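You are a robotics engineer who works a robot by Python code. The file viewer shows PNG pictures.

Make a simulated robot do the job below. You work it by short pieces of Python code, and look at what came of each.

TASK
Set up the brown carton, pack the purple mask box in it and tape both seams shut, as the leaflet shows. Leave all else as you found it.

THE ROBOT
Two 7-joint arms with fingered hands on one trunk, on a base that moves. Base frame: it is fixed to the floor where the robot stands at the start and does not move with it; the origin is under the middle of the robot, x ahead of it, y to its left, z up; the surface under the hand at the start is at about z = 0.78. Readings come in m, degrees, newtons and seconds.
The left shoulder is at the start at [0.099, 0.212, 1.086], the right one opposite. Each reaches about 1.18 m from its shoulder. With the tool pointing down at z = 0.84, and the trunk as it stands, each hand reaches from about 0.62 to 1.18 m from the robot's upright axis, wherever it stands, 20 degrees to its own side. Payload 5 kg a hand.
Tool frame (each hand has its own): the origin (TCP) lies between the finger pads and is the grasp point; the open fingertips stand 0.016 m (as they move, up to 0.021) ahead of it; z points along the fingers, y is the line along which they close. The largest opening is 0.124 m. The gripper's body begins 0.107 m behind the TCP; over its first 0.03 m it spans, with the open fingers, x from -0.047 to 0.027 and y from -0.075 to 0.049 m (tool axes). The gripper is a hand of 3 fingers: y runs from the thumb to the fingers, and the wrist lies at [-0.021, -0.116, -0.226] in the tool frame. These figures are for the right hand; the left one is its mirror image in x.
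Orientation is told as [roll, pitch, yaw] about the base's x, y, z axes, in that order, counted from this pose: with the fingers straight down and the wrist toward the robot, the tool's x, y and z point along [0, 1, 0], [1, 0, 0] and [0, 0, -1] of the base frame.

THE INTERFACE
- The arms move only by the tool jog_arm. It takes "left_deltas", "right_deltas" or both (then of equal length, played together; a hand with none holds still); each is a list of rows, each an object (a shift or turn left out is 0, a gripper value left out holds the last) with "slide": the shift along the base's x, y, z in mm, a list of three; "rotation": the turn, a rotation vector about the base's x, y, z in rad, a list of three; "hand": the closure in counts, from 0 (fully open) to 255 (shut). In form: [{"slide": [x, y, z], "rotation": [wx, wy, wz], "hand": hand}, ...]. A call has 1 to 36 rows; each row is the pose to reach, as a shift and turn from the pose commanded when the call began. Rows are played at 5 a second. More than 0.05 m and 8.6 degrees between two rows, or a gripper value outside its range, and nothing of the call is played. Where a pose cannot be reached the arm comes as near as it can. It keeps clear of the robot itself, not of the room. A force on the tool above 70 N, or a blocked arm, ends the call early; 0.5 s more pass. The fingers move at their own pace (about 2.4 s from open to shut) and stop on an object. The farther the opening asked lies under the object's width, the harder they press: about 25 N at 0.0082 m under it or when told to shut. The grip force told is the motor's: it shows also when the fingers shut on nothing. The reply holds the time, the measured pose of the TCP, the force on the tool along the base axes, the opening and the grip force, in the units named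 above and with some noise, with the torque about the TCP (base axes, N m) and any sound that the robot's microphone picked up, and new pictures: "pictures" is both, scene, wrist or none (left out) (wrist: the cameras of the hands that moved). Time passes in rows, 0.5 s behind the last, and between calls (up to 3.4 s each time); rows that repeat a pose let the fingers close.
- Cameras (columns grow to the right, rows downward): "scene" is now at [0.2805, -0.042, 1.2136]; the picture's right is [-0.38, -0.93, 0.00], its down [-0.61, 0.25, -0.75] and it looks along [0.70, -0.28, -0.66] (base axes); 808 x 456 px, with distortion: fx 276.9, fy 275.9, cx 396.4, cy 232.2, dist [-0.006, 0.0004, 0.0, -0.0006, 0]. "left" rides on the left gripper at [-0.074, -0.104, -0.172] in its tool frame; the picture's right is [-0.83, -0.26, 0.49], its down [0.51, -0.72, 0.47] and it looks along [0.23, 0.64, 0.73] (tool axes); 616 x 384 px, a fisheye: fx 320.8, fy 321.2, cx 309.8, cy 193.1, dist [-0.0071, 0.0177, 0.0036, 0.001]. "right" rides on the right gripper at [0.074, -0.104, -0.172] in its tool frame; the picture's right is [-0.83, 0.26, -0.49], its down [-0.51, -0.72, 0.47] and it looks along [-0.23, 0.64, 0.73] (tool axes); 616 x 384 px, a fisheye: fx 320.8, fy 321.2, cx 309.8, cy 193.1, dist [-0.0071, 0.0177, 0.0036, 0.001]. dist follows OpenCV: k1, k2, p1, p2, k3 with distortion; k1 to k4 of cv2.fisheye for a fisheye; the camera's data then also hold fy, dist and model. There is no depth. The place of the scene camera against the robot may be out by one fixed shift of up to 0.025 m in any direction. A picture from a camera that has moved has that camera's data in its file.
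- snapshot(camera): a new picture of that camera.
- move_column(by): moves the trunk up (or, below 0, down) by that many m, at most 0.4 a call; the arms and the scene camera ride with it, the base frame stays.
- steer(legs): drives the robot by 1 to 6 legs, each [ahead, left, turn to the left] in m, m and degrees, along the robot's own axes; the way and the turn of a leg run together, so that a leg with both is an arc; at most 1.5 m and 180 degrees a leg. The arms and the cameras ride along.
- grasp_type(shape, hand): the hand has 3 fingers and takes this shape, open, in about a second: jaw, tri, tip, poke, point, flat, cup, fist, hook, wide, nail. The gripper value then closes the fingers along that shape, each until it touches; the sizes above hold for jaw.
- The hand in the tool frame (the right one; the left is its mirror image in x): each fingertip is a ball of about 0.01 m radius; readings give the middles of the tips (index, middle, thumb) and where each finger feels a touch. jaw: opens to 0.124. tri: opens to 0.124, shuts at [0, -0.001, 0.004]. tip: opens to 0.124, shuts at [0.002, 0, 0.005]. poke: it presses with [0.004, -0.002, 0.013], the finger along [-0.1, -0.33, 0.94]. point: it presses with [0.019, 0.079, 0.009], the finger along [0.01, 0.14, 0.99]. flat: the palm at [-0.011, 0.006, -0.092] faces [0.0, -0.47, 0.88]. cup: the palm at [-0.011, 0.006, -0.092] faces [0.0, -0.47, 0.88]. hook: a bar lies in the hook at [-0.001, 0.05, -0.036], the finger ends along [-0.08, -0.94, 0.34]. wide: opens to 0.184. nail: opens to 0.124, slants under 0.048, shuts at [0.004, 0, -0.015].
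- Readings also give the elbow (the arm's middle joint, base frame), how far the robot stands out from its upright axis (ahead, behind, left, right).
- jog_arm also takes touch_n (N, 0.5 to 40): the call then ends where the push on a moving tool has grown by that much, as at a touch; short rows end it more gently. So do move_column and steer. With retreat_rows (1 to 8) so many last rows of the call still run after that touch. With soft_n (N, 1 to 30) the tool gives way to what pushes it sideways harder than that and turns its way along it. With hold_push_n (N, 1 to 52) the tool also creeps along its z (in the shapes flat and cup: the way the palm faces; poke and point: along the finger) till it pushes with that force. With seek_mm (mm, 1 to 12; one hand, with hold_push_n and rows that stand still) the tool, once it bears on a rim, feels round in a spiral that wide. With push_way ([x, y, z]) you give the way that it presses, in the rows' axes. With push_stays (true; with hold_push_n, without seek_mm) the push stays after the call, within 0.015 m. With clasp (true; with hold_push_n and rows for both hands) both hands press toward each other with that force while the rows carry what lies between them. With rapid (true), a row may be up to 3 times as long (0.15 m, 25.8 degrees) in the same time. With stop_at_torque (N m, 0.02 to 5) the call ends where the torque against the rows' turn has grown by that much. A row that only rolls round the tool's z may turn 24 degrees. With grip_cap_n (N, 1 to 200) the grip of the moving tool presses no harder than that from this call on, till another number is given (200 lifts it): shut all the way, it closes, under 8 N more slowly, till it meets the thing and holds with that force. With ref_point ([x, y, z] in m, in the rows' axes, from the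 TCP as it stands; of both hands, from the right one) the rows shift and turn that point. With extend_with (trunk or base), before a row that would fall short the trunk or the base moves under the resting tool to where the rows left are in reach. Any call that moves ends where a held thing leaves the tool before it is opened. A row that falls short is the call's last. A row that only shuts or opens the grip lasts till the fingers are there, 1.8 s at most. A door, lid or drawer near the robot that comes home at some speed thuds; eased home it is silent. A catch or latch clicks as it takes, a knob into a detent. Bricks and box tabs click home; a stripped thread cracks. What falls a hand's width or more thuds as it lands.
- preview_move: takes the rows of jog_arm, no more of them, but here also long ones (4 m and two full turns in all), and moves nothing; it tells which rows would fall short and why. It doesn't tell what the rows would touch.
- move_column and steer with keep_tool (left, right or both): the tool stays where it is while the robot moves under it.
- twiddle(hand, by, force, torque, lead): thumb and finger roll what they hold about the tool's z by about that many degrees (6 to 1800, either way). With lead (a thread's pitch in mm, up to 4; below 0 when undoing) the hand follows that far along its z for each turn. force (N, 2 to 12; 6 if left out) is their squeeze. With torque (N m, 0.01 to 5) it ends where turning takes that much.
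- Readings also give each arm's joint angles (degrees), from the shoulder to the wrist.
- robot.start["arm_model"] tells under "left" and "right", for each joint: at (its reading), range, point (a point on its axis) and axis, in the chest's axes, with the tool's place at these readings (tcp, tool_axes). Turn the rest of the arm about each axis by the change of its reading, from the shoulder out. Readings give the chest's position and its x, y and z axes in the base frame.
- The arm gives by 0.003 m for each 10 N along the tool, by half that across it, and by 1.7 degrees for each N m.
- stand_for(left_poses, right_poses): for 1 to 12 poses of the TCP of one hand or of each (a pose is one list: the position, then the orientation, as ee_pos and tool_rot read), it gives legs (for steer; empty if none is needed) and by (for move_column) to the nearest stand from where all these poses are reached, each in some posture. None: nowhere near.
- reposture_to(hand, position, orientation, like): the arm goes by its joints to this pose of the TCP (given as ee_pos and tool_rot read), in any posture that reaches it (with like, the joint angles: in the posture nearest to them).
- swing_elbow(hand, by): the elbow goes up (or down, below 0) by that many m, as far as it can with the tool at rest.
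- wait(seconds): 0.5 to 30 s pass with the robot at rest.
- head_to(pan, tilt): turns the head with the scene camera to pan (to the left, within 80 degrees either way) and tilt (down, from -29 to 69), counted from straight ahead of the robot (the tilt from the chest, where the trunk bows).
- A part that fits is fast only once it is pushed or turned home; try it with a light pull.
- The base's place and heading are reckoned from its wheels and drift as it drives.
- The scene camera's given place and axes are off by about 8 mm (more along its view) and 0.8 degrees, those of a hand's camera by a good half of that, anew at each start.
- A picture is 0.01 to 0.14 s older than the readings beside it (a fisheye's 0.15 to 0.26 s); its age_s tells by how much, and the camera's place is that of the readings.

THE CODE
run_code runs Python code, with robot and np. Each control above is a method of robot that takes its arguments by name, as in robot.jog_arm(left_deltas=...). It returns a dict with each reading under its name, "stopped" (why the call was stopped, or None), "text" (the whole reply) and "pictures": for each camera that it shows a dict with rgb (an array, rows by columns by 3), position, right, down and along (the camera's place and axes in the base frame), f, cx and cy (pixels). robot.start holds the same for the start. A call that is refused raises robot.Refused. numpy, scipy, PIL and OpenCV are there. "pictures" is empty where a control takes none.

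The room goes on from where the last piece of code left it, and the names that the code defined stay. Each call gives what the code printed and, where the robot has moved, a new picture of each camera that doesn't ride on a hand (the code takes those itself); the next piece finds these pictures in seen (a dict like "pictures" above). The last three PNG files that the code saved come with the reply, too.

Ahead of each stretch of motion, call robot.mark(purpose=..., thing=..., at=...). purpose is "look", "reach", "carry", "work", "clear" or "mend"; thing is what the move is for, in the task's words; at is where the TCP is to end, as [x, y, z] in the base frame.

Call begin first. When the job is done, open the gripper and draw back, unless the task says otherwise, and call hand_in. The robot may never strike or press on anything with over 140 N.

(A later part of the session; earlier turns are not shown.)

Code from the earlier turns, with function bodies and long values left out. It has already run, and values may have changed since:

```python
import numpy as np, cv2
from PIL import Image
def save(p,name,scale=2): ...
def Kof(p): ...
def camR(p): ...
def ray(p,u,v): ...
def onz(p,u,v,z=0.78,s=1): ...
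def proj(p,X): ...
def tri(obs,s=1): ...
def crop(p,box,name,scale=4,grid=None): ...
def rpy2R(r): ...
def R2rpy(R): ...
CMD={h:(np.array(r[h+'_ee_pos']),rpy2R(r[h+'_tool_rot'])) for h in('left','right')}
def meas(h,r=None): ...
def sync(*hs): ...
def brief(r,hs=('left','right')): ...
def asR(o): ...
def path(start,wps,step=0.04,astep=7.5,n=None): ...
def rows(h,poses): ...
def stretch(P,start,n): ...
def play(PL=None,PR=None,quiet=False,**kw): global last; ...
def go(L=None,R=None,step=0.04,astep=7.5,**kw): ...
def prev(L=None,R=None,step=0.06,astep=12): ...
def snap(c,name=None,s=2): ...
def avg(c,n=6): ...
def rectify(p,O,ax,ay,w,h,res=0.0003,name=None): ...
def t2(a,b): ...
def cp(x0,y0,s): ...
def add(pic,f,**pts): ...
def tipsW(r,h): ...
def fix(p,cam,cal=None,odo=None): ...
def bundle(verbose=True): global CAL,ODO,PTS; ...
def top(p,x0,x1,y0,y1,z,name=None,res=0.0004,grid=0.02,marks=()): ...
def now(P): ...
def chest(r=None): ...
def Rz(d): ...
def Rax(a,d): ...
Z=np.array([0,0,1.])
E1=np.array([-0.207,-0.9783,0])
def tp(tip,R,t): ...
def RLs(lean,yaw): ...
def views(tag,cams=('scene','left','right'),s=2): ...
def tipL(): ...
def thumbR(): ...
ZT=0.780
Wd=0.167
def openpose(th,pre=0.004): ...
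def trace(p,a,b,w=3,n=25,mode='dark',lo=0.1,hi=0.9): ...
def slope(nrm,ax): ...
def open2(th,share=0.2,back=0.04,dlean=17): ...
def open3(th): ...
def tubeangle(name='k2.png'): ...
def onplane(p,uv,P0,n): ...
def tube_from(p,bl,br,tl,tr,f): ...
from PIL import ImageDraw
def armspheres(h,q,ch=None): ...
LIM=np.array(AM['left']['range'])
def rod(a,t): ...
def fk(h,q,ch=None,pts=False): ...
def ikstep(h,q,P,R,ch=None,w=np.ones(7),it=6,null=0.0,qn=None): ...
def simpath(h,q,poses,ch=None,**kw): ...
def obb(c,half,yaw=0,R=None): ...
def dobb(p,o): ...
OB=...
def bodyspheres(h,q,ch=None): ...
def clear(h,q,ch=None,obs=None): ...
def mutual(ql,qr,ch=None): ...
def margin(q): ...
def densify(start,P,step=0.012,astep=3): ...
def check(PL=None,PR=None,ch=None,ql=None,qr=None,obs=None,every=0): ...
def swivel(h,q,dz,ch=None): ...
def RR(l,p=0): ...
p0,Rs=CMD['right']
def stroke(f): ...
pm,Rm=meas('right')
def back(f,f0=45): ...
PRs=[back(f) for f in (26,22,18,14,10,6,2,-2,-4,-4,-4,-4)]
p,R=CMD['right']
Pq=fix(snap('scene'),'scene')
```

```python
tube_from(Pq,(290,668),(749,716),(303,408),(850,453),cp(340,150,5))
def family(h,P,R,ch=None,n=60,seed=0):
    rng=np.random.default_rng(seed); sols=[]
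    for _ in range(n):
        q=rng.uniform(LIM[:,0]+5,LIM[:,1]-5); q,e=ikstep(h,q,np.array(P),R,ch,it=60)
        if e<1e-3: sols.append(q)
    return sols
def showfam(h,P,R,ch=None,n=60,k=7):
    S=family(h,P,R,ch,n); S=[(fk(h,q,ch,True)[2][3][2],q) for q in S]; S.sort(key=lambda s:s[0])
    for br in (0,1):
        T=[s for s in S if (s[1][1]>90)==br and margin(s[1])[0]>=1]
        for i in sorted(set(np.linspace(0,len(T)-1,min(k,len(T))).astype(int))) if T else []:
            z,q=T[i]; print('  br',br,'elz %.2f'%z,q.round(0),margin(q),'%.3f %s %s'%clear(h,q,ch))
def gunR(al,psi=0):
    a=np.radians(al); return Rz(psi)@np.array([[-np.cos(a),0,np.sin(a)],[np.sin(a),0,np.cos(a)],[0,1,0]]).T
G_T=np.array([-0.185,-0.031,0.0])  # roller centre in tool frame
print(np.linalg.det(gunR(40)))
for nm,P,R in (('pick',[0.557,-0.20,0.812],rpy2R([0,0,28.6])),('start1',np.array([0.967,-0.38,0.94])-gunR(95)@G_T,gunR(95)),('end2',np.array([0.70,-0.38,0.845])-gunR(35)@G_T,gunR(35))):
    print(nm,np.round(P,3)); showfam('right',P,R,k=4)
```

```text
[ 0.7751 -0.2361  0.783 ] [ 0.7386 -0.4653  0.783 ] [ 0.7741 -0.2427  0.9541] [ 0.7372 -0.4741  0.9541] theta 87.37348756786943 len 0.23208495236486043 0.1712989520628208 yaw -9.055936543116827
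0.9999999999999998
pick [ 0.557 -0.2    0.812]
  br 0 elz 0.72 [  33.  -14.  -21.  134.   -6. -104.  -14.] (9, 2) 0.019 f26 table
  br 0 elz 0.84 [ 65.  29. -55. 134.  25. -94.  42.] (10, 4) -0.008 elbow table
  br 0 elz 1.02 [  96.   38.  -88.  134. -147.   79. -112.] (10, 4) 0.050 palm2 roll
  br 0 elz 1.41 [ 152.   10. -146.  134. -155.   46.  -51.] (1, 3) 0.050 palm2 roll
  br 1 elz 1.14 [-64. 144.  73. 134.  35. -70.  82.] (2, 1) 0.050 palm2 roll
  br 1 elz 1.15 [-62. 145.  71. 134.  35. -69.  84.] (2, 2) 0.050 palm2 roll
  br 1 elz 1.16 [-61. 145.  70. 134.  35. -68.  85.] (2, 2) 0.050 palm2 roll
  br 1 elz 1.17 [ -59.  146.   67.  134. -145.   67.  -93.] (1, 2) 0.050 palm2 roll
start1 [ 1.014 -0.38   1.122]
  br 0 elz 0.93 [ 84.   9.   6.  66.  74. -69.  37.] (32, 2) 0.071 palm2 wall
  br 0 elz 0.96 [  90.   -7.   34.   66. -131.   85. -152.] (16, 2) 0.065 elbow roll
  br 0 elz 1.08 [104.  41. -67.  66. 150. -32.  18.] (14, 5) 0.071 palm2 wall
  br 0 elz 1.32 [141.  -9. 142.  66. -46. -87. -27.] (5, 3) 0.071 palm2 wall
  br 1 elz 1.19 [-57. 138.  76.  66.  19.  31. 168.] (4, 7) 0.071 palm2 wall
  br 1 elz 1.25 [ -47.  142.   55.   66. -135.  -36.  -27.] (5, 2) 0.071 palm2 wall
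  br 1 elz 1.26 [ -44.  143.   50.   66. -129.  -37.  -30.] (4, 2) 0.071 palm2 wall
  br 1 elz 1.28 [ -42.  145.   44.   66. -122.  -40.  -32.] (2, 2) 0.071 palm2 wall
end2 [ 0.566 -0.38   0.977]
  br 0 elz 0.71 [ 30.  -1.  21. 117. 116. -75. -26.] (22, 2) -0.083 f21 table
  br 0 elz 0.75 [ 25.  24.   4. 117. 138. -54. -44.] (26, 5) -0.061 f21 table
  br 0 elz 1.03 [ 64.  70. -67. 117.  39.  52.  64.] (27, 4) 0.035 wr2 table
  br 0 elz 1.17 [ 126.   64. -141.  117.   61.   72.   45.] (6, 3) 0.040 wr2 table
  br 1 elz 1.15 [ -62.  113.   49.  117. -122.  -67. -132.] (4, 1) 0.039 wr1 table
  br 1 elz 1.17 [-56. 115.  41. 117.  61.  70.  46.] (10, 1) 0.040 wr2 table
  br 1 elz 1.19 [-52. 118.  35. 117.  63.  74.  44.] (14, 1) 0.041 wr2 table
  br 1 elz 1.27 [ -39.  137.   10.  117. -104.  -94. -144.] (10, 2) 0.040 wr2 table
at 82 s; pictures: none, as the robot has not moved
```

```python
YAW=-9.05; A_=Rz(YAW)@[1,0,0]; E1=Rz(YAW)@[0,-1,0]
TC=np.array([0.7569,-0.3507,ZT+0.0865])+A_*0.1445+E1*0.003
def pinchpose(h,beta=0,C=None,yaw=0,back=0,el=60):
    s=1 if h=='right' else -1; C=TC if C is None else C
    R=Rax(E1,el)@rpy2R([0,0,YAW+90*s]); off=-A_*0.108+E1*s*0.121-Z*0.006-R[:,2]*back
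    T=Rz(yaw)@Rax(E1,-beta); return (C+T@off,T@R)
print(Rax(E1,-90)@(-A_))
CU=np.array([0.835,-0.375,ZT+0.1445])
def standpath(h):
    o=[]
    for s in np.linspace(0,1,19)[1:]:
        b=90*np.clip((s-0.05)/0.9,0,1); C=TC+(CU-TC)*s; C[2]=ZT+0.0865*np.cos(np.radians(b))+0.1445*np.sin(np.radians(b))+0.012
        o.append((*pinchpose(h,b,C,yaw=25*max(0,s-0.3)/0.7),None))
    return o
PLa=path(CMD['left'],[(*pinchpose('left',back=0.08),None),(*pinchpose('left'),None)])
PLy=[(*pinchpose('left',90,CU,y),None) for y in np.linspace(25,90,10)]
o=check(PLa+standpath('left')+PLy,None,every=6)
print('right'); showfam('right',*pinchpose('right',back=0.08),k=6)
```

```text
[-0. -0.  1.]
left n 41 err 0.0152@40 clear 0.058 palm2-roll@12 margin (0, 7) @ 38 qend [ 170.   11. -147.  116.   18.  -12.  172.] elbow [0.44 0.04 1.52]
    0 [ 130.   60. -109.  121.   39.  -25.   54.] 0.178 palm1-purple
    6 [ 127.   53. -112.  123.   14.  -25.   35.] 0.137 cam-handle
    12 [ 121.   43. -115.  111.   -4.  -19.   21.] 0.058 palm2-roll
    18 [ 160.   24. -145.  105.    1.   10.   69.] 0.214 palm2-roll
    24 [ 162.   15. -146.   86.    2.   44.  105.] 0.268 wr1-leaf
    30 [ 152.   14. -146.   71.   11.   64.  121.] 0.216 wr1-leaf
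    36 [ 163.   21. -146.  103.   13.   19.  145.] 0.247 wr1-leaf
mutual 0.086 palm2 palm2
right
  br 0 elz 0.72 [ 39.   2.  14. 132.  42. -84. -98.] (12, 4) -0.011 f34 table
  br 0 elz 0.72 [ 37.   9.  11. 132.  44. -79. -93.] (12, 4) -0.006 f26 table
  br 0 elz 0.84 [ 37.  44.  -9. 132.  45. -52. -63.] (12, 4) 0.075 f21 table
  br 0 elz 0.89 [ 40.  52. -16. 132.  43. -46. -55.] (12, 4) 0.092 palm2 roll
  br 0 elz 1.10 [ 85.  74. -73. 132.  18. -29. -11.] (12, 4) 0.092 palm2 roll
  br 0 elz 1.19 [ 129.   73. -122.  132.   -2.  -28.   17.] (12, 4) 0.092 palm2 roll
  br 1 elz 1.16 [-62. 106.  70. 132.   4. -28.   9.] (4, 1) 0.092 palm2 roll
  br 1 elz 1.16 [-62. 106.  70. 132.   4. -28.   9.] (4, 1) 0.092 palm2 roll
  br 1 elz 1.25 [-32. 114.  35. 132. -16. -29.  37.] (12, 4) 0.092 palm2 roll
  br 1 elz 1.36 [-18. 131.  13. 132. -36. -38.  69.] (12, 4) 0.092 palm2 roll
  br 1 elz 1.42 [-16. 143.   5. 132. 137.  47. -96.] (4, 2) 0.092 palm2 roll
  br 1 elz 1.43 [-15. 144.   4. 132. -43. -48.  86.] (3, 2) 0.092 palm2 roll
at 82 s; pictures: none, as the robot has not moved
```

```python
Pl,Rl_=pinchpose('left',back=0.08); Pr,Rr_=pinchpose('right',back=0.08)
ql0=check(path(CMD['left'],[(Pl,Rl_)]),None)['left'][-1]
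qr0,_e=ikstep('right',[85,74,-73,132,18,-29,-11],Pr,Rr_,it=20)
for dz in (-0.1,-0.17,-0.25):
    ql=swivel('left',ql0,dz); qr=swivel('right',qr0,dz+0.1); print('--',dz,ql.round(0),qr.round(0))
    o=check(path((Pl,Rl_),[pinchpose('left')])+standpath('left')+PLy,path((Pr,Rr_),[pinchpose('right')])+standpath('right')+[standpath('right')[-1]]*10,ql=ql,qr=qr)
    print(o['left'][20].round(0),o['right'][20].round(0))
```

```text
left n 11 err 0.0000@0 clear 0.088 palm2-roll@10 margin (20, 4) @ 7 qend [ 126.   48. -118.  123.   -1.  -25.   20.] elbow [0.45 0.3  1.2 ]
mutual 0.204 palm2 palm2
-- -0.1 [107.  51. -94. 123.  22. -27. -12.] [ 85.  74. -73. 132.  18. -29. -11.]
left n 30 err 0.0000@28 clear 0.058 palm2-roll@1 margin (2, 3) @ 27 qend [ 157.   25. -128.  116.   61.  -28.  115.] elbow [0.48 0.15 1.43]
right n 30 err 0.0177@19 clear 0.060 palm2-roll@1 margin (0, 5) @ 18 qend [ 133.   17. -133.   27.  164. -115.  -86.] elbow [ 0.56 -0.56  1.25]
mutual 0.128 palm2 palm2
[ 135.   26. -111.   71.  153.  -66.  -36.] [ 133.   17. -133.   27.  164. -115.  -86.]
-- -0.17 [ 92.  51. -77. 123.  33. -32. -30.] [ 60.  69. -44. 132.  29. -33. -28.]
left n 30 err 0.0000@1 clear 0.043 f18-teal@1 margin (27, 4) @ 0 qend [ 134.   34. -101.  116.   62.  -48.   98.] elbow [0.51 0.21 1.27]
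right n 30 err 0.0175@19 clear 0.060 palm2-roll@1 margin (0, 5) @ 19 qend [ 133.   17. -133.   27.  164. -115.  -86.] elbow [ 0.56 -0.56  1.25]
mutual 0.128 palm2 palm2
[119.  28. -82.  71. 128. -76. -24.] [ 133.   17. -133.   27.  164. -115.  -86.]
-- -0.25 [ 76.  46. -58. 123.  41. -39. -46.] [ 45.  60. -25. 132.  38. -40. -45.]
left n 30 err 0.0000@1 clear 0.014 f18-teal@1 margin (25, 6) @ 18 qend [105.  32. -67. 116.  56. -71.  82.] elbow [0.52 0.2  1.08]
right n 30 err 0.0182@19 clear 0.060 palm2-roll@1 margin (0, 5) @ 18 qend [ 133.   17. -133.   27.  164. -115.  -86.] elbow [ 0.56 -0.56  1.25]
mutual 0.128 palm2 palm2
[106.  24. -59.  71. 110. -88. -17.] [ 133.   17. -133.   27.  164. -115.  -86.]
at 82 s; pictures: none, as the robot has not moved
```

```python
CU0=np.array([0.815,-0.37,ZT+0.1445])
def standpath(h):
    o=[]
    for s in np.linspace(0,1,17)[1:]:
        b=90*np.clip((s-0.05)/0.95,0,1); C=TC+(CU0-TC)*s; C[2]=ZT+0.0865*np.cos(np.radians(b))+0.1445*np.sin(np.radians(b))+0.012
        o.append((*pinchpose(h,b,C),None))
    return o
PLy=[(*pinchpose('left',90,CU0+(CU-CU0)*s,90*s),None) for s in np.linspace(0,1,14)[1:]]
for dzl,dzr in ((-0.12,-0.05),(-0.17,-0.12)):
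    ql=swivel('left',ql0,dzl); qr=swivel('right',qr0,dzr); print('--',ql.round(0),qr.round(0))
    o=check(path((Pl,Rl_),[pinchpose('left')])+standpath('left')+PLy,path((Pr,Rr_),[pinchpose('right')])+standpath('right')+[standpath('right')[-1]]*13,ql=ql,qr=qr)
    print(o['left'][17].round(0),o['right'][17].round(0))
```

```text
-- [103.  51. -90. 123.  25. -28. -17.] [ 66.  71. -51. 132.  26. -32. -23.]
left n 31 err 0.0000@29 clear 0.058 palm2-roll@1 margin (2, 3) @ 28 qend [ 157.   25. -128.  116.   61.  -28.  115.] elbow [0.48 0.15 1.43]
right n 31 err 0.0000@1 clear 0.060 palm2-roll@1 margin (11, 6) @ 17 qend [ 110.   40.  -61.   64.  120. -104.  -38.] elbow [ 0.49 -0.74  1.13]
mutual 0.130 palm2 palm2
[ 128.   12. -101.   43.  147.  -98.  -56.] [ 110.   40.  -61.   64.  120. -104.  -38.]
-- [ 92.  51. -77. 123.  33. -32. -30.] [ 49.  64. -31. 132.  35. -37. -39.]
left n 31 err 0.0000@1 clear 0.043 f18-teal@1 margin (13, 6) @ 17 qend [ 138.   34. -105.  116.   63.  -46.  100.] elbow [0.51 0.21 1.3 ]
right n 31 err 0.0000@2 clear 0.060 palm2-roll@1 margin (5, 6) @ 17 qend [ 103.   36.  -46.   64.  110. -110.  -35.] elbow [ 0.49 -0.71  1.08]
mutual 0.130 palm2 palm2
[ 122.   13.  -84.   43.  132. -102.  -51.] [ 103.   36.  -46.   64.  110. -110.  -35.]
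at 82 s; pictures: none, as the robot has not moved
```

```python
OB['tube']=obb(TC,[0.1445,0.123,0.0865],YAW)
for Pm in ([0.66,-0.55,1.0],[0.64,-0.60,1.0],[0.66,-0.62,0.98]):
    Pm=np.array(Pm); p,R=CMD['right']
    PR_=path(CMD['right'],[(p+[-0.02,-0.02,0.04],None),(Pm,Rr_)])
    q1=check(None,PR_)['right'][-1]
    q2,_e=ikstep('right',[66,71,-51,132,26,-32,-23],Pm,Rr_,it=30)
    tr=np.array([fk('right',q1+(q2-q1)*s)[0] for s in np.linspace(0,1,11)])
    print(Pm,q1.round(0),q2.round(0),'dev',np.linalg.norm(tr-Pm,axis=1).max().round(3),tr.min(0),tr.max(0))
    check(None,path((Pm,Rr_),[(Pr,Rr_)]),qr=q2)
```

```text
right n 8 err 0.0000@0 clear 0.101 palm2-tube@0 margin (7, 4) @ 7 qend [-40.  89.  63. 137.  47. -23. -31.] elbow [ 0.13 -0.93  1.18]
mutual 0.269 palm2 palm2
[ 0.66 -0.55  1.  ] [-40.  89.  63. 137.  47. -23. -31.] [ 71.  91. -48. 137.  46. -22. -29.] dev 0.007 [ 0.66   -0.55    0.9996] [ 0.6611 -0.5428  1.0001]
right n 4 err 0.0000@1 clear 0.092 palm2-tube@3 margin (7, 4) @ 0 qend [ 66.  71. -51. 132.  26. -32. -23.] elbow [ 0.22 -0.9   1.05]
mutual 0.311 palm2 palm2
right n 9 err 0.0000@8 clear 0.101 palm2-tube@0 margin (8, 4) @ 8 qend [-38.  81.  62. 136.  68. -22. -55.] elbow [ 0.07 -0.93  1.15]
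mutual 0.269 palm2 palm2
[ 0.64 -0.6   1.  ] [-38.  81.  62. 136.  68. -22. -55.] [ 64. 101. -46. 136.  47. -10. -28.] dev 0.077 [ 0.64   -0.6     0.9965] [ 0.6575 -0.5253  1.    ]
right n 5 err 0.0000@3 clear 0.092 palm2-tube@4 margin (8, 4) @ 0 qend [ 66.  71. -51. 132.  26. -32. -24.] elbow [ 0.22 -0.9   1.05]
mutual 0.311 palm2 palm2
right n 9 err 0.0000@8 clear 0.099 palm2-tube@4 margin (12, 4) @ 8 qend [-40.  83.  61. 132.  72. -18. -60.] elbow [ 0.08 -0.93  1.16]
mutual 0.269 palm2 palm2
[ 0.66 -0.62  0.98] [-40.  83.  61. 132.  72. -18. -60.] [ 60.  99. -45. 132.  54.  -8. -37.] dev 0.067 [ 0.66   -0.62    0.9752] [ 0.6768 -0.5551  0.98  ]
right n 5 err 0.0000@4 clear 0.092 palm2-tube@4 margin (11, 4) @ 0 qend [ 65.  71. -51. 132.  26. -32. -24.] elbow [ 0.22 -0.9   1.05]
mutual 0.311 palm2 palm2
at 82 s; pictures: none, as the robot has not moved
```

```python
robot.mark(purpose='reach',thing='brown carton',at=list(Pr))
Pm=np.array([0.66,-0.55,1.0]); p,R=CMD['right']
r=go(R=[(p+[-0.02,-0.02,0.04],None,60),(Pm,Rr_,135)],step=0.035)
q2,_e=ikstep('right',[66,85,-45,135,40,-25,-29],Pm,Rr_,it=30); print(q2.round(0))
r=robot.reposture_to(hand='right',position=[float(x) for x in Pm],orientation=[float(x) for x in R2rpy(Rr_)],like=[float(x) for x in q2]); last=r; brief(r,('right',))
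r=robot.grasp_type(shape='jaw',hand='left'); last=r; sync()
o=check(path(CMD['left'],[(Pl,Rl_)]),path(CMD['right'],[(Pr,Rr_)]))
```

```text
t 84.1 stopped: None
  right [0.6613, -0.5507, 0.9959] [-60.1, 0.9, 80.8] F [0.4, -0.4, -0.1] T [-0.01, 0.01, 0.07] gap 0.0581 gf 0.0 q [-37.3, 89.7, 59.4, 137.0, 45.5, -23.5, -29.6] el [0.1352, -0.9301, 1.1815]
  > right joints allow a turn about the tool's z of: [0.0, -220.0]
[ 66.  91. -44. 137.  45. -22. -28.]
t 91.0 stopped: None
  right [0.6599, -0.5508, 0.9988] [-59.7, 0.3, 81.2] F [-0.6, -0.3, -0.1] T [0.01, 0.0, 0.0] gap 0.0581 gf 0.2 q [-33.4, 89.3, 56.4, 137.1, 48.6, -23.3, -32.0] el [0.1305, -0.9292, 1.1773]
left n 11 err 0.0000@2 clear 0.083 palm2-tube@7 margin (20, 4) @ 8 qend [ 127.   48. -118.  123.   -1.  -25.   20.] elbow [0.45 0.3  1.2 ]
right n 4 err 0.0000@2 clear 0.092 palm2-tube@3 margin (8, 4) @ 0 qend [-54. 107.  62. 132.   0. -28.  14.] elbow [ 0.27 -0.9   1.18]
mutual 0.132 palm2 palm2
at 92 s; pictures: scene
```

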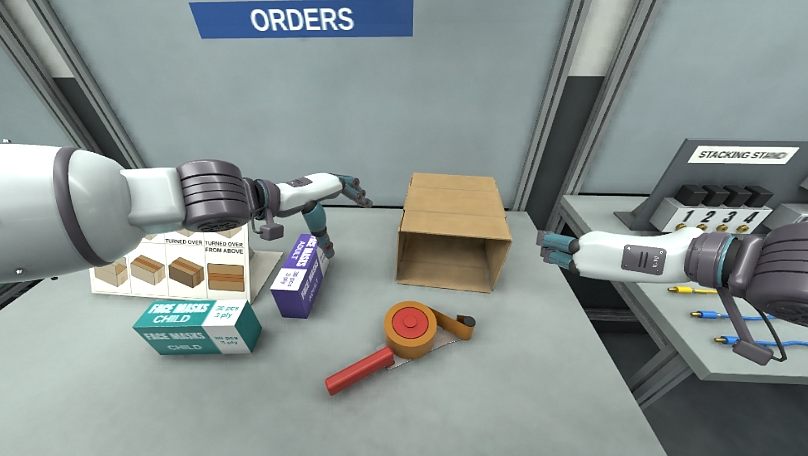

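```python
qr=swivel('right',last['right_joint angles'],-0.13); print(qr.round(0),fk('right',qr,pts=True)[2][3])
for dz in (-0.10,-0.14):
    ql=swivel('left',last['left_joint angles'],dz); print(ql.round(0),clear('left',ql))
    ob={k:v for k,v in OB.items() if k!='tube'}
    o=check(path(CMD['left'],[(Pl,Rl_),pinchpose('left')])+standpath('left')+PLy,path(CMD['right'],[(Pr,Rr_),pinchpose('right')])+standpath('right'),ql=ql,qr=qr,obs=ob)
```

```text
[ 25.  73.   6. 137.  61. -38. -52.] [ 0.1235 -0.9109  1.0486]
[105.  61. -78. 120.  53. -35.  39.] (np.float64(0.15357838610201197), 'palm2', 'tube')
left n 42 err 0.0000@40 clear 0.058 palm2-roll@12 margin (1, 3) @ 39 qend [ 157.   25. -128.  116.   61.  -28.  115.] elbow [0.48 0.15 1.43]
right n 22 err 0.0000@6 clear 0.060 palm2-roll@5 margin (1, 6) @ 21 qend [ 100.   34.  -39.   64.  106. -114.  -34.] elbow [ 0.5  -0.7   1.06]
mutual 0.130 palm2 palm2
[ 95.  60. -65. 120.  55. -39.  33.] (np.float64(0.15357838580394592), 'palm2', 'tube')
left n 42 err 0.0000@40 clear 0.058 f18-teal@12 margin (3, 3) @ 39 qend [ 157.   25. -128.  116.   61.  -28.  115.] elbow [0.48 0.15 1.43]
right n 22 err 0.0000@6 clear 0.060 palm2-roll@5 margin (1, 6) @ 21 qend [ 100.   34.  -39.   64.  106. -114.  -34.] elbow [ 0.5  -0.7   1.06]
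mutual 0.130 palm2 palm2
at 92 s; pictures: none, as the robot has not moved
```

```python
qr=swivel('right',last['right_joint angles'],-0.09); ql=swivel('left',last['left_joint angles'],-0.175)
o=check(path(CMD['left'],[(Pl,Rl_),pinchpose('left')])+standpath('left')+PLy,path(CMD['right'],[(Pr,Rr_),pinchpose('right')])+standpath('right'),ql=ql,qr=qr,obs=ob)
r=robot.swing_elbow(hand='right',by=-0.09); last=r; brief(r,('right',))
r=robot.swing_elbow(hand='left',by=-0.175); last=r; brief(r,('left',))
PLa=path(CMD['left'],[(Pl,Rl_,135)],step=0.03,astep=6); PRa=path(CMD['right'],[(Pr,Rr_,135)],step=0.03)
o=check(PLa,PRa)
if last['right_joint angles'][0]>0:
    r=play(PLa,PRa,touch_n=None) if False else play(PLa,PRa)
    V=views('a')
```

```text
left n 42 err 0.0000@12 clear 0.046 f18-teal@12 margin (14, 6) @ 28 qend [ 144.   32. -112.  116.   63.  -41.  103.] elbow [0.5  0.2  1.33]
right n 22 err 0.0000@6 clear 0.060 palm2-roll@5 margin (1, 6) @ 21 qend [ 100.   34.  -39.   64.  105. -114.  -34.] elbow [ 0.5  -0.7   1.06]
mutual 0.130 palm2 palm2
t 97.1 stopped: None
  right [0.6566, -0.5693, 1.0022] [-60.2, 0.8, 79.2] F [-0.1, -0.9, -0.7] T [-0.02, 0.04, 0.04] gap 0.0581 gf 0.1 q [-1.7, 84.6, 27.5, 137.2, 53.5, -27.5, -38.9] el [0.1142, -0.9293, 1.1408]
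t 99.6 stopped: None
  left [0.7613, -0.1298, 0.9798] [-5.1, -25.0, -35.1] F [-0.4, -0.4, -0.3] T [-0.02, -0.04, 0.01] gap 0.1173 gf 0.1 q [88.6, 57.9, -57.0, 120.3, 55.9, -43.0, 29.5] el [0.3537, 0.3597, 1.0485]
left n 14 err 0.0000@7 clear 0.083 palm2-tube@9 margin (20, 4) @ 8 qend [ 95.  51. -80. 123.  31. -31. -27.] elbow [0.4  0.32 1.04]
right n 5 err 0.0000@0 clear 0.092 palm2-tube@4 margin (7, 4) @ 0 qend [ 43.  58. -22. 132.  40. -42. -48.] elbow [ 0.19 -0.85  0.93]
mutual 0.132 palm2 palm2
t 104.0 stopped: None
  left [0.7429, -0.2286, 0.9018] [59.9, -0.2, -99.1] F [0.0, -0.2, 0.0] T [0.02, 0.01, -0.01] gap 0.0579 gf 0.0 q [94.2, 51.0, -79.0, 123.4, 32.1, -31.3, -28.0] el [0.4021, 0.3228, 1.0374]
  right [0.706, -0.4668, 0.9017] [-60.2, 0.0, 80.9] F [-0.3, 0.5, -0.2] T [0.02, -0.01, 0.01] gap 0.0581 gf 0.1 q [43.5, 57.8, -22.0, 132.2, 39.3, -41.9, -47.6] el [0.1925, -0.8464, 0.9297]
  > left joints allow a turn about the tool's z of: [230.0, -250.0]
  > right joints allow a turn about the tool's z of: [100.0, -200.0]
at 104 s; pictures: scene, s_a.png, l_a.png, r_a.png
```

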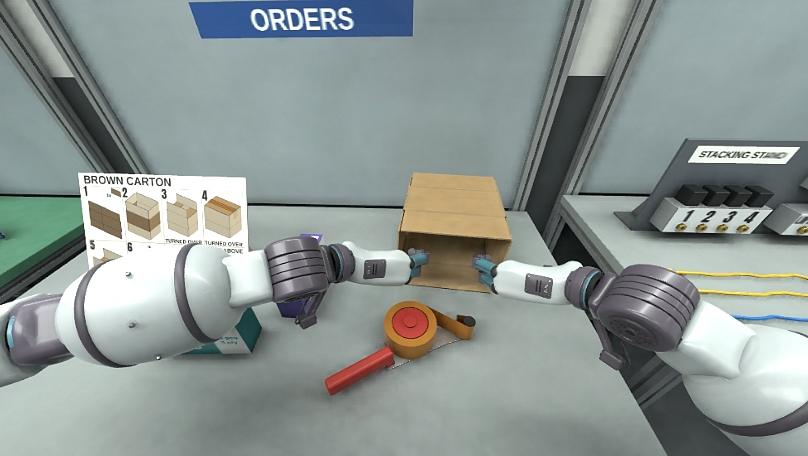

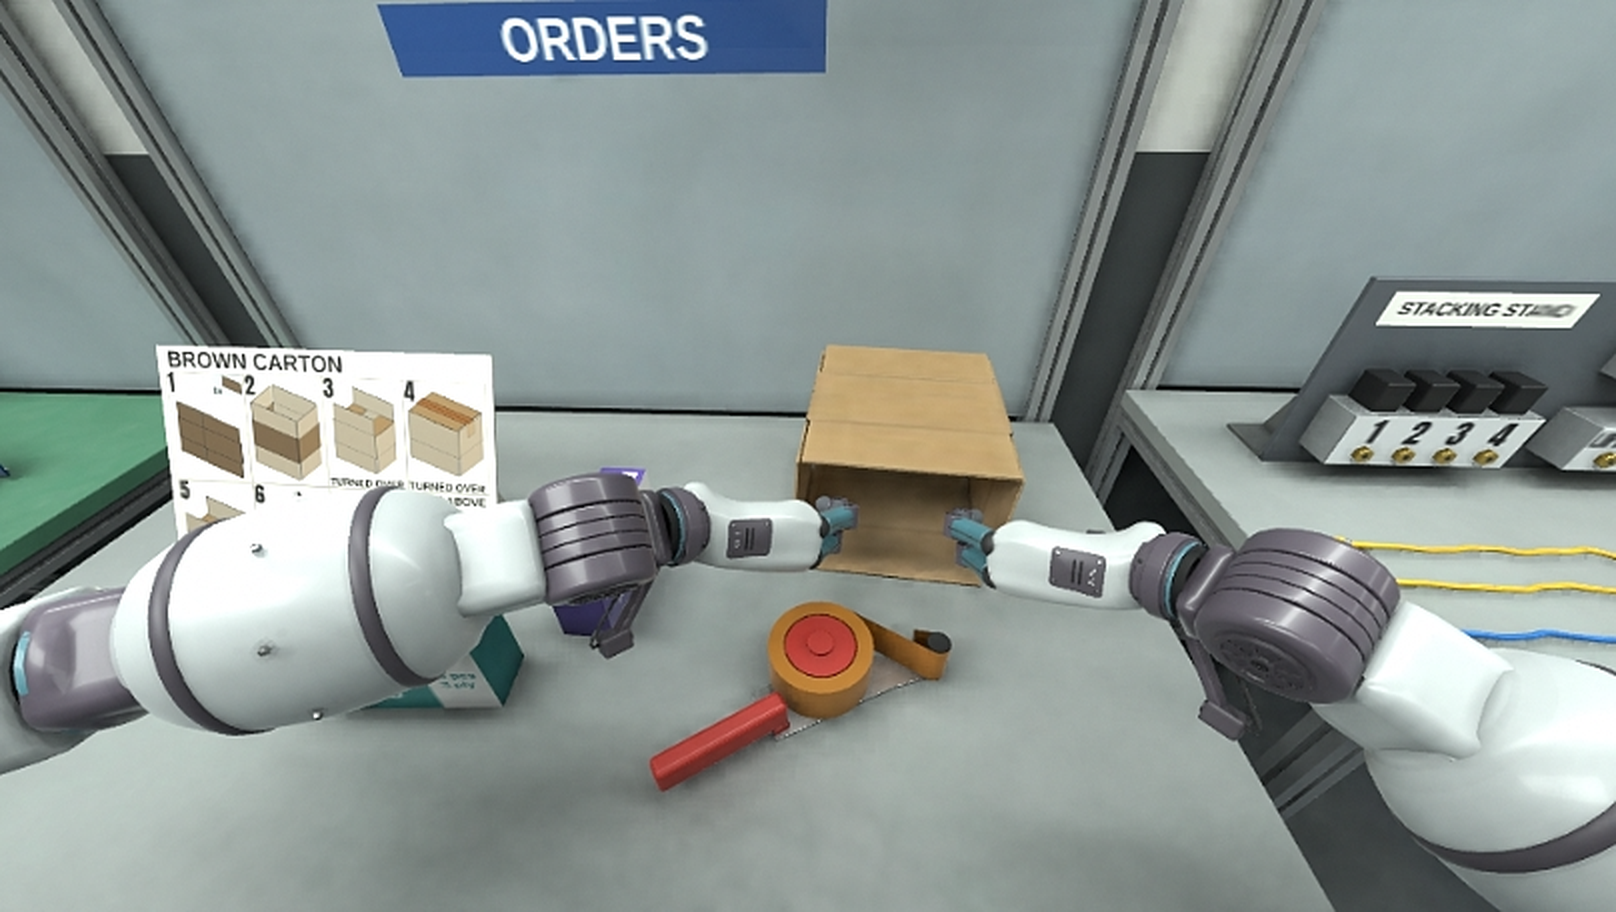

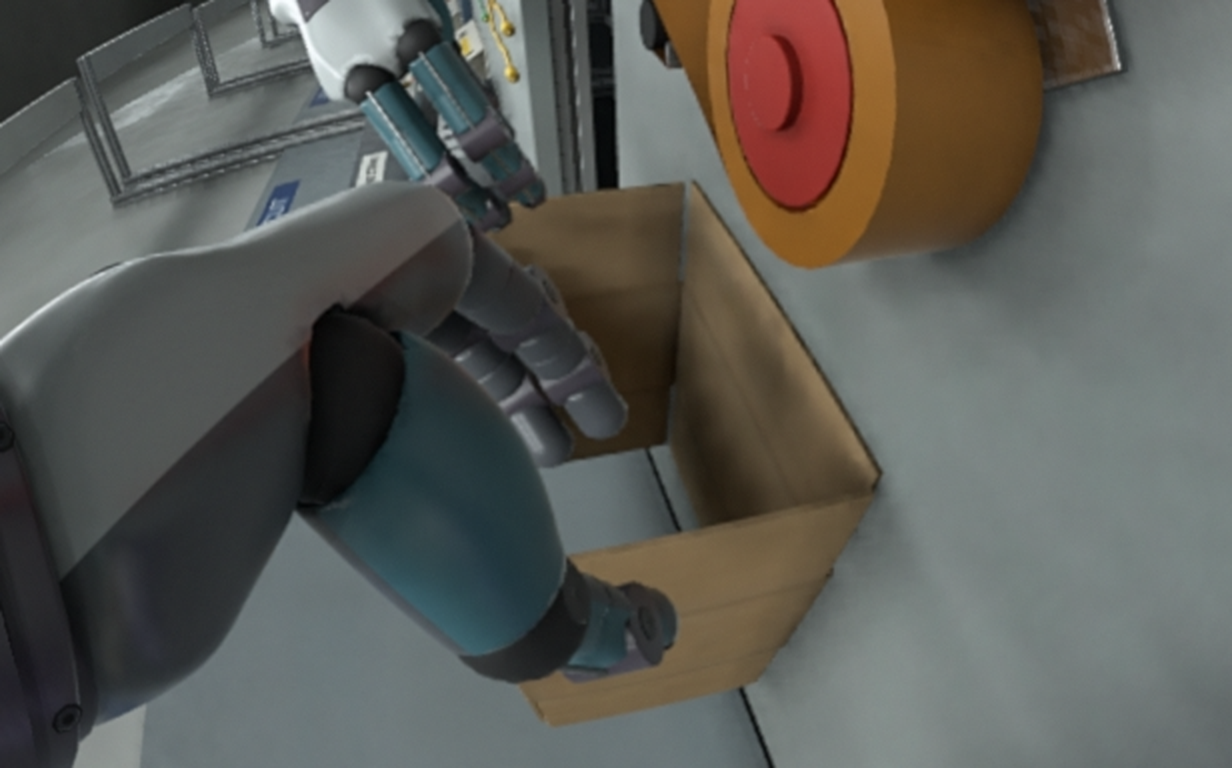

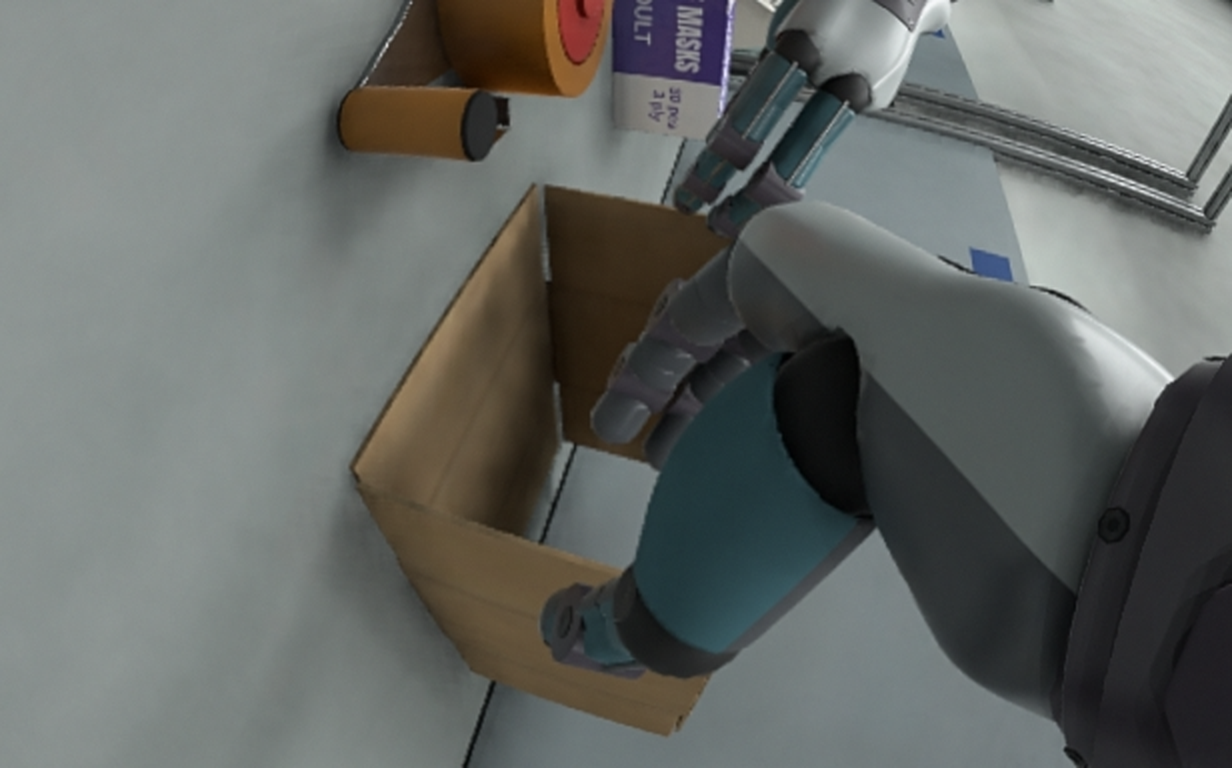

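```python
def overlay(p,segs,name,s=2,box=None):
    I=Image.fromarray(p['rgb']).resize((int(p['rgb'].shape[1]*s),int(p['rgb'].shape[0]*s)),Image.BICUBIC); d=ImageDraw.Draw(I)
    for sg in segs:
        a,b=np.array(sg[0]),np.array(sg[1]); P=a+np.linspace(0,1,15)[:,None]*(b-a)
        if (((P-p['position'])@p['along'])<(0.02 if p['model']!='fisheye' else -0.02)).any(): continue
        d.line([tuple(x) for x in (proj(p,P)+0.5)*s-0.5],fill=sg[2] if len(sg)>2 else (0,255,0))
    if box: I=I.crop([int(x*s) for x in box])
    I.save(name)
sh=np.tan(np.radians(2.6))
def tb(a,e,z): return TC+A_*a+E1*(e+z*sh)+Z*z
segs=[]
for a in(-0.1415,0.1415):
    for e in(-0.121,0.121): segs.append((tb(a,e,-0.081),tb(a,e,0.081)))
for a in(-0.1445,0.1445):
    for z in(-0.085,0.085): segs.append((tb(a,-0.116,z),tb(a,0.116,z)))
overlay(V['left'],segs,'k1.png'); overlay(V['right'],segs,'k2.png')
for dz in (0.08,0.14):
    qr=swivel('right',last['right_joint angles'],dz)
    o=check(path(CMD['left'],[pinchpose('left')])+standpath('left')+PLy,path(CMD['right'],[pinchpose('right')])+standpath('right'),qr=qr,obs=ob)
```

```text
left n 31 err 0.0000@1 clear 0.046 f18-teal@1 margin (14, 6) @ 17 qend [ 143.   32. -111.  116.   64.  -42.  102.] elbow [0.5  0.2  1.33]
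right n 18 err 0.0000@1 clear 0.060 palm2-roll@1 margin (7, 6) @ 17 qend [ 106.   38.  -52.   64.  114. -108.  -36.] elbow [ 0.49 -0.72  1.1 ]
mutual 0.130 palm2 palm2
left n 31 err 0.0000@1 clear 0.046 f18-teal@1 margin (14, 6) @ 17 qend [ 143.   32. -111.  116.   64.  -42.  102.] elbow [0.5  0.2  1.33]
right n 18 err 0.0000@1 clear 0.060 palm2-roll@1 margin (14, 6) @ 17 qend [ 114.   41.  -69.   64.  125. -101.  -40.] elbow [ 0.48 -0.74  1.15]
mutual 0.130 palm2 palm2
at 104 s; pictures: k1.png, k2.png
```

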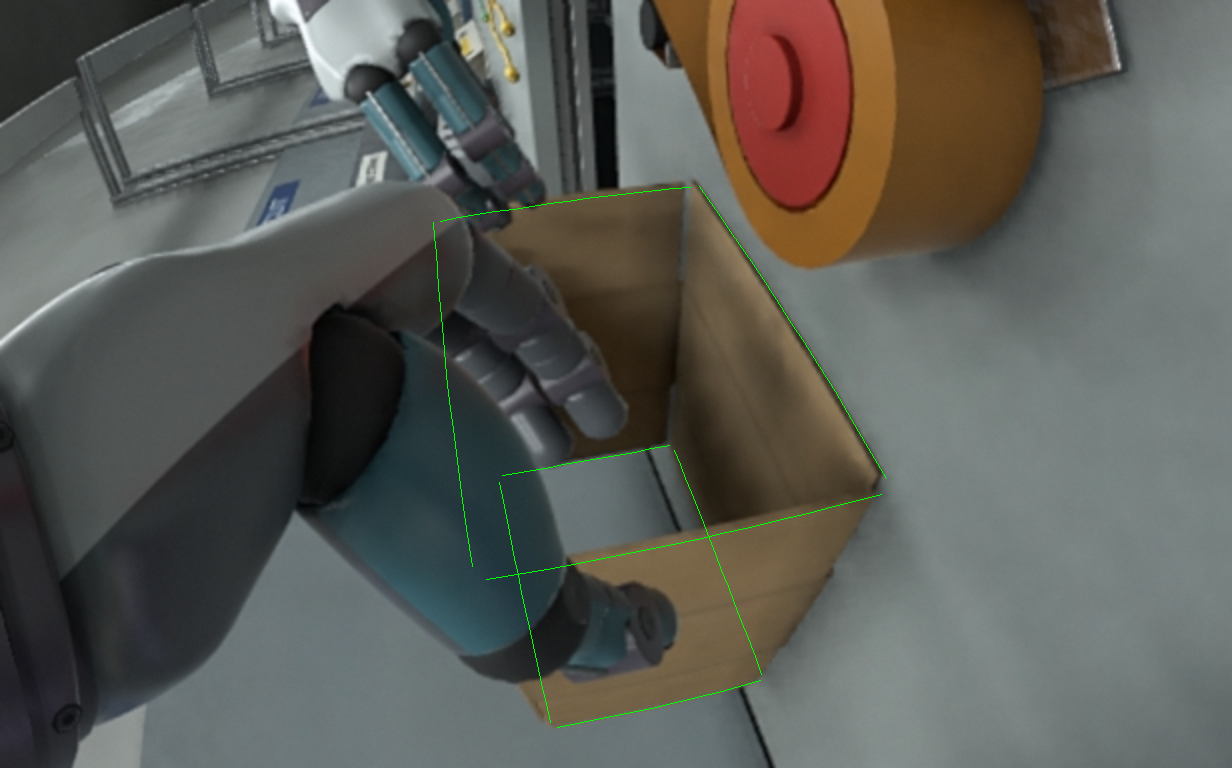

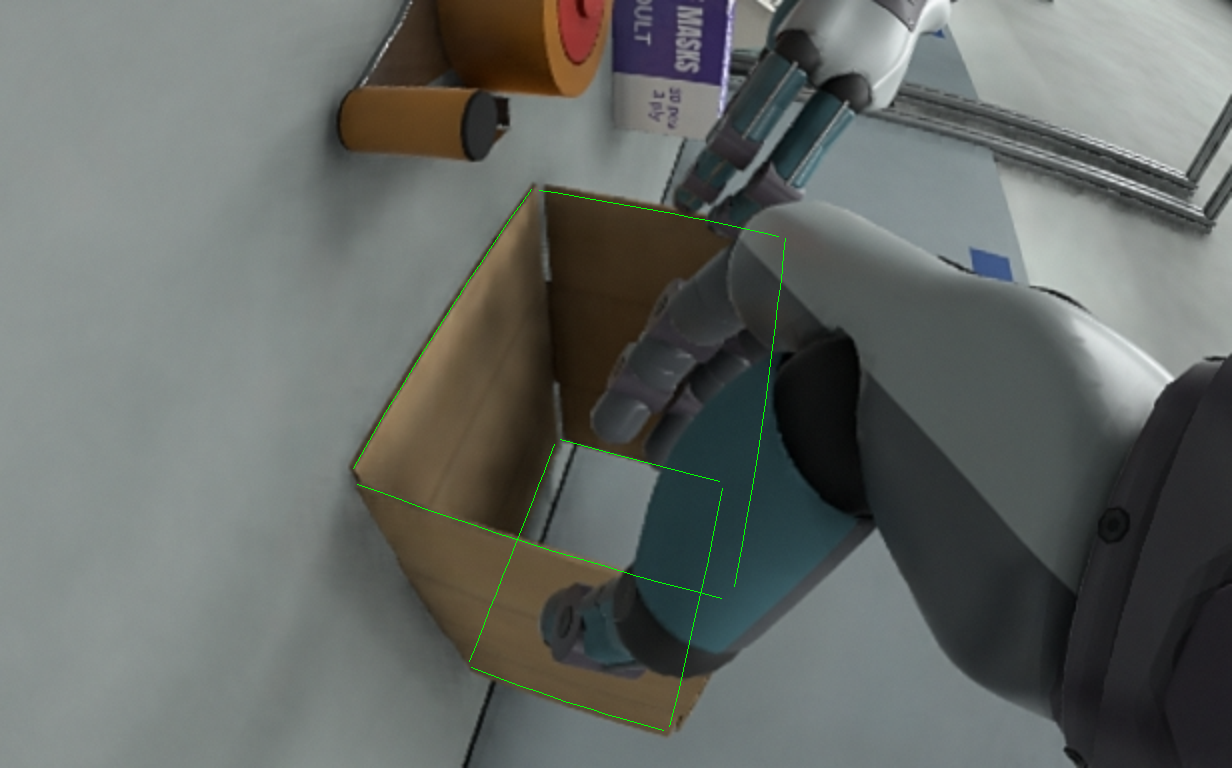

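```python
def pinchpose(h,beta=0,C=None,yaw=0,back=0,el=60):
    s=1 if h=='right' else -1; C=TC if C is None else C
    R=Rax(E1,el)@rpy2R([0,0,YAW+90*s]); off=-A_*0.105+E1*s*0.120-Z*0.006-R[:,2]*back
    T=Rz(yaw)@Rax(E1,-beta); return (C+T@off,T@R)
r=robot.swing_elbow(hand='right',by=0.12); last=r
r=go(L=[(*pinchpose('left'),170,5),(None,None,255,6)],R=[(*pinchpose('right'),170,5),(None,None,255,6)])
V=views('a',('scene','right'))
```

```text
t 110.3 stopped: None
  left [0.8134, -0.2425, 0.8611] [59.9, -0.3, -99.1] F [0.7, -0.8, 1.4] T [-0.07, 0.0, 0.0] gap 0.0001 gf 24.9 q [95.7, 45.5, -82.0, 111.1, 35.5, -24.6, -32.8] el [0.4361, 0.2836, 1.0317]
  right [0.7765, -0.4776, 0.8612] [-60.2, -0.7, 80.7] F [0.1, 0.2, 1.0] T [0.06, -0.04, 0.0] gap 0.0007 gf 25.1 q [70.2, 65.5, -55.6, 120.5, 30.0, -26.8, -29.8] el [0.262, -0.8753, 1.0177]
  > left_mean force: [0.66, -0.09, 0.85]
  > left_touch: [[-0.0107, -0.0017, 0.0049], [0.0156, -0.0002, 0.0038], [-0.0013, -0.0035, 0.0028]]
  > right_mean force: [-0.11, 0.03, 0.38]
  > right_touch: [[0.0112, 0.0008, 0.0049], [-0.016, -0.0002, 0.0046], [0.001, -0.0032, 0.0025]]
  > left joints allow a turn about the tool's z of: [220.0, -110.0]
  > right joints allow a turn about the tool's z of: [280.0, -220.0]
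at 110 s; pictures: scene, s_a.png, r_a.png
```

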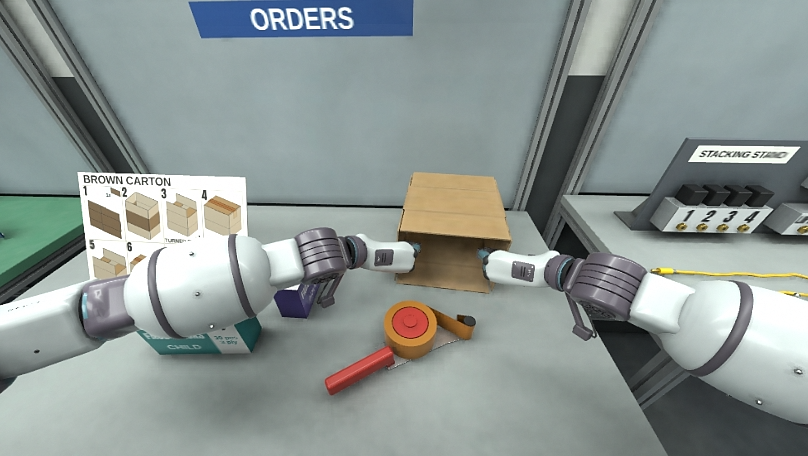

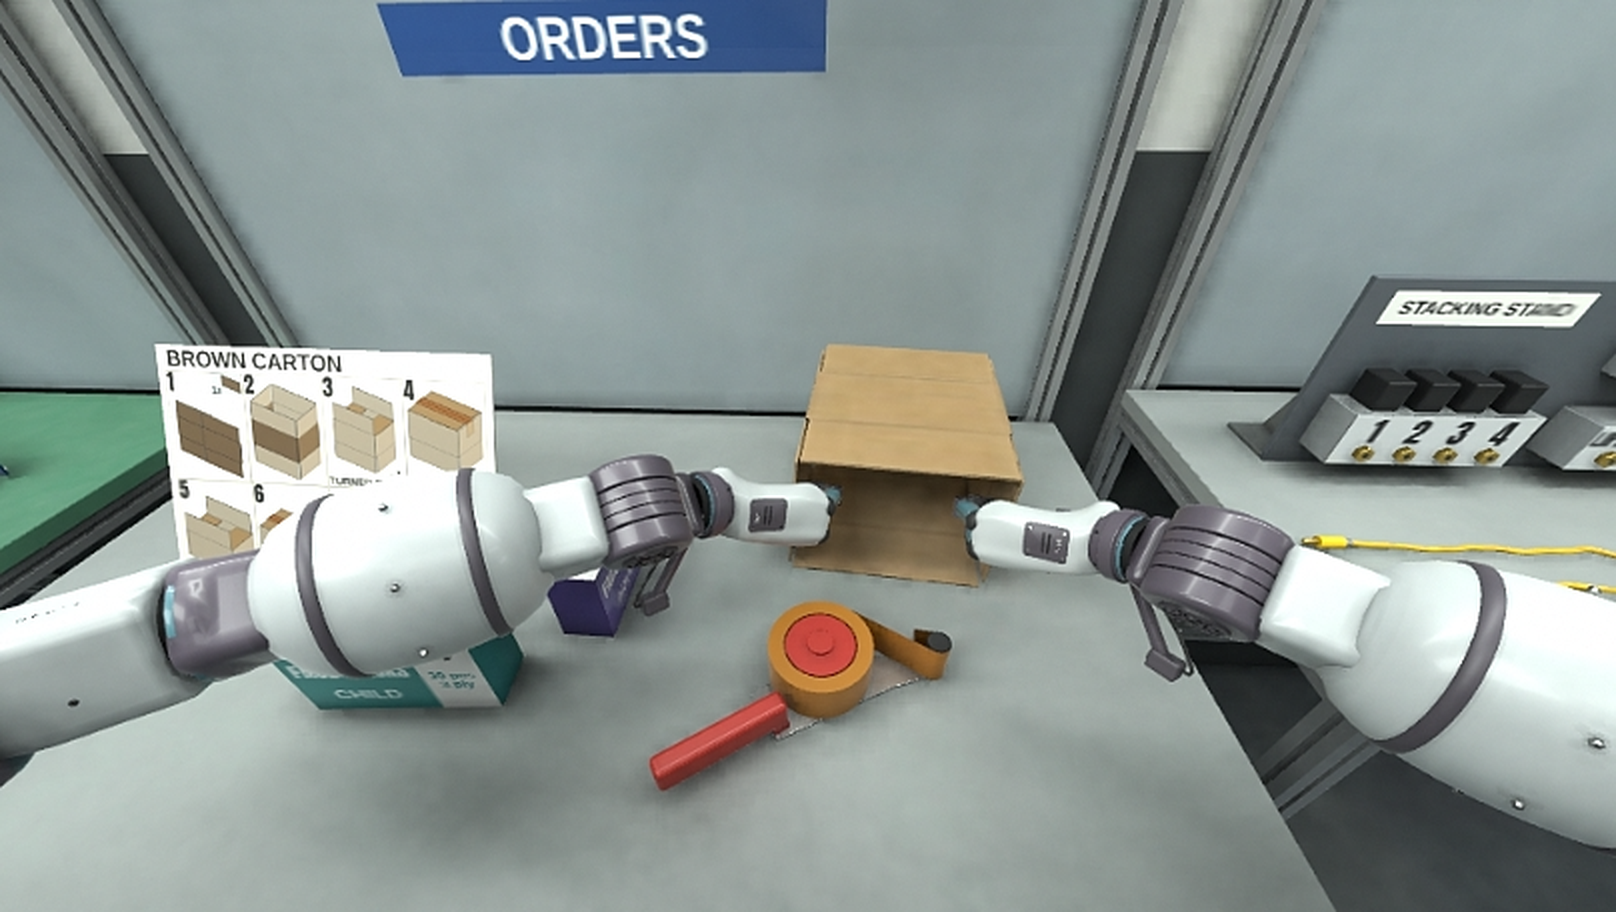

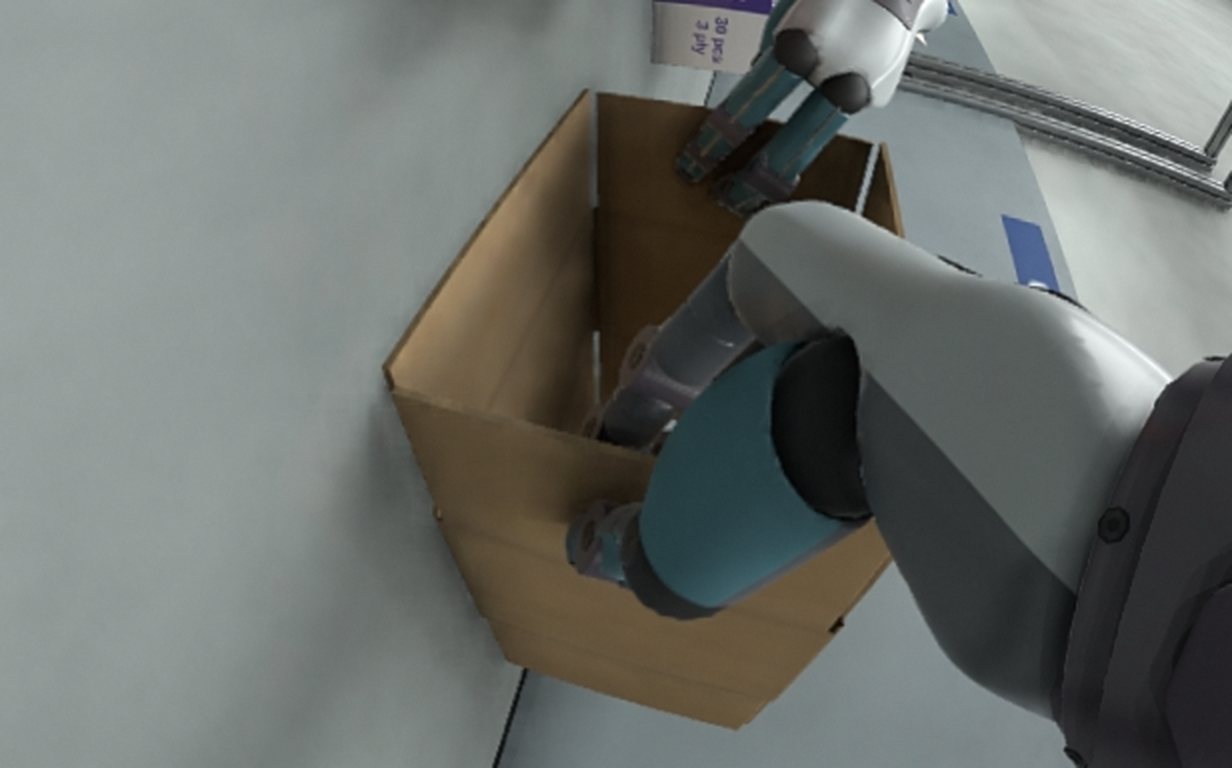

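```python
PLs,PRs=standpath('left'),standpath('right')
o=check(PLs,PRs,obs=ob)
_=robot.preview_move(left_deltas=rows('left',PLs),right_deltas=rows('right',PRs)); print(_['text'])
if 'every row' in _['text']:
    robot.mark(purpose='carry',thing='brown carton',at=list(PRs[-1][0]))
    r=play(PLs+[PLs[-1]]*3,PRs+[PRs[-1]]*3)
    V=views('a')
```

```text
left n 16 err 0.0000@0 clear 0.063 f18-teal@0 margin (14, 6) @ 15 qend [ 123.   13.  -86.   44.  134. -101.  -51.] elbow [0.58 0.04 1.2 ]
right n 16 err 0.0000@3 clear 0.077 palm2-roll@0 margin (12, 6) @ 15 qend [ 110.   40.  -62.   65.  121. -103.  -39.] elbow [ 0.49 -0.74  1.12]
mutual 0.130 palm2 palm2
every row is in reach
left fingertips at the last pose, as now bent (base frame): [[0.814, -0.254, 1.043], [0.837, -0.259, 1.031], [0.826, -0.238, 1.04]]
right fingertips at the last pose, as now bent (base frame): [[0.779, -0.478, 1.044], [0.802, -0.482, 1.032], [0.786, -0.497, 1.04]]
t 114.6 stopped: None
  left [0.8265, -0.25, 1.0422] [-30.1, -0.1, -99.0] F [-0.7, -0.5, -0.3] T [0.01, -0.06, 0.06] gap 0.0001 gf 24.8 q [122.4, 12.7, -85.5, 43.8, 133.6, -101.3, -50.9] el [0.578, 0.0407, 1.1963]
  right [0.7913, -0.4859, 1.0417] [29.9, 0.1, 80.6] F [-0.3, -0.1, -0.7] T [0.04, 0.01, -0.04] gap 0.0003 gf 25.0 q [109.7, 40.0, -61.4, 64.7, 120.2, -103.3, -38.2] el [0.4831, -0.7362, 1.1209]
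  > left_mean force: [0.21, 0.42, -0.41]
  > left_touch: [[-0.0125, -0.0023, 0.0046], [0.0156, -0.0011, 0.0037], [-0.0036, -0.0048, 0.0051]]
  > right_mean force: [0.17, 0.04, -0.8]
  > right_touch: [[0.0106, -0.0001, 0.0037], [-0.0145, -0.0014, 0.0036], [0.0025, -0.0042, 0.0032]]
  > left joints allow a turn about the tool's z of: [20.0, -180.0]
  > right joints allow a turn about the tool's z of: [190.0, -30.0]
at 115 s; pictures: scene, s_a.png, l_a.png, r_a.png
```

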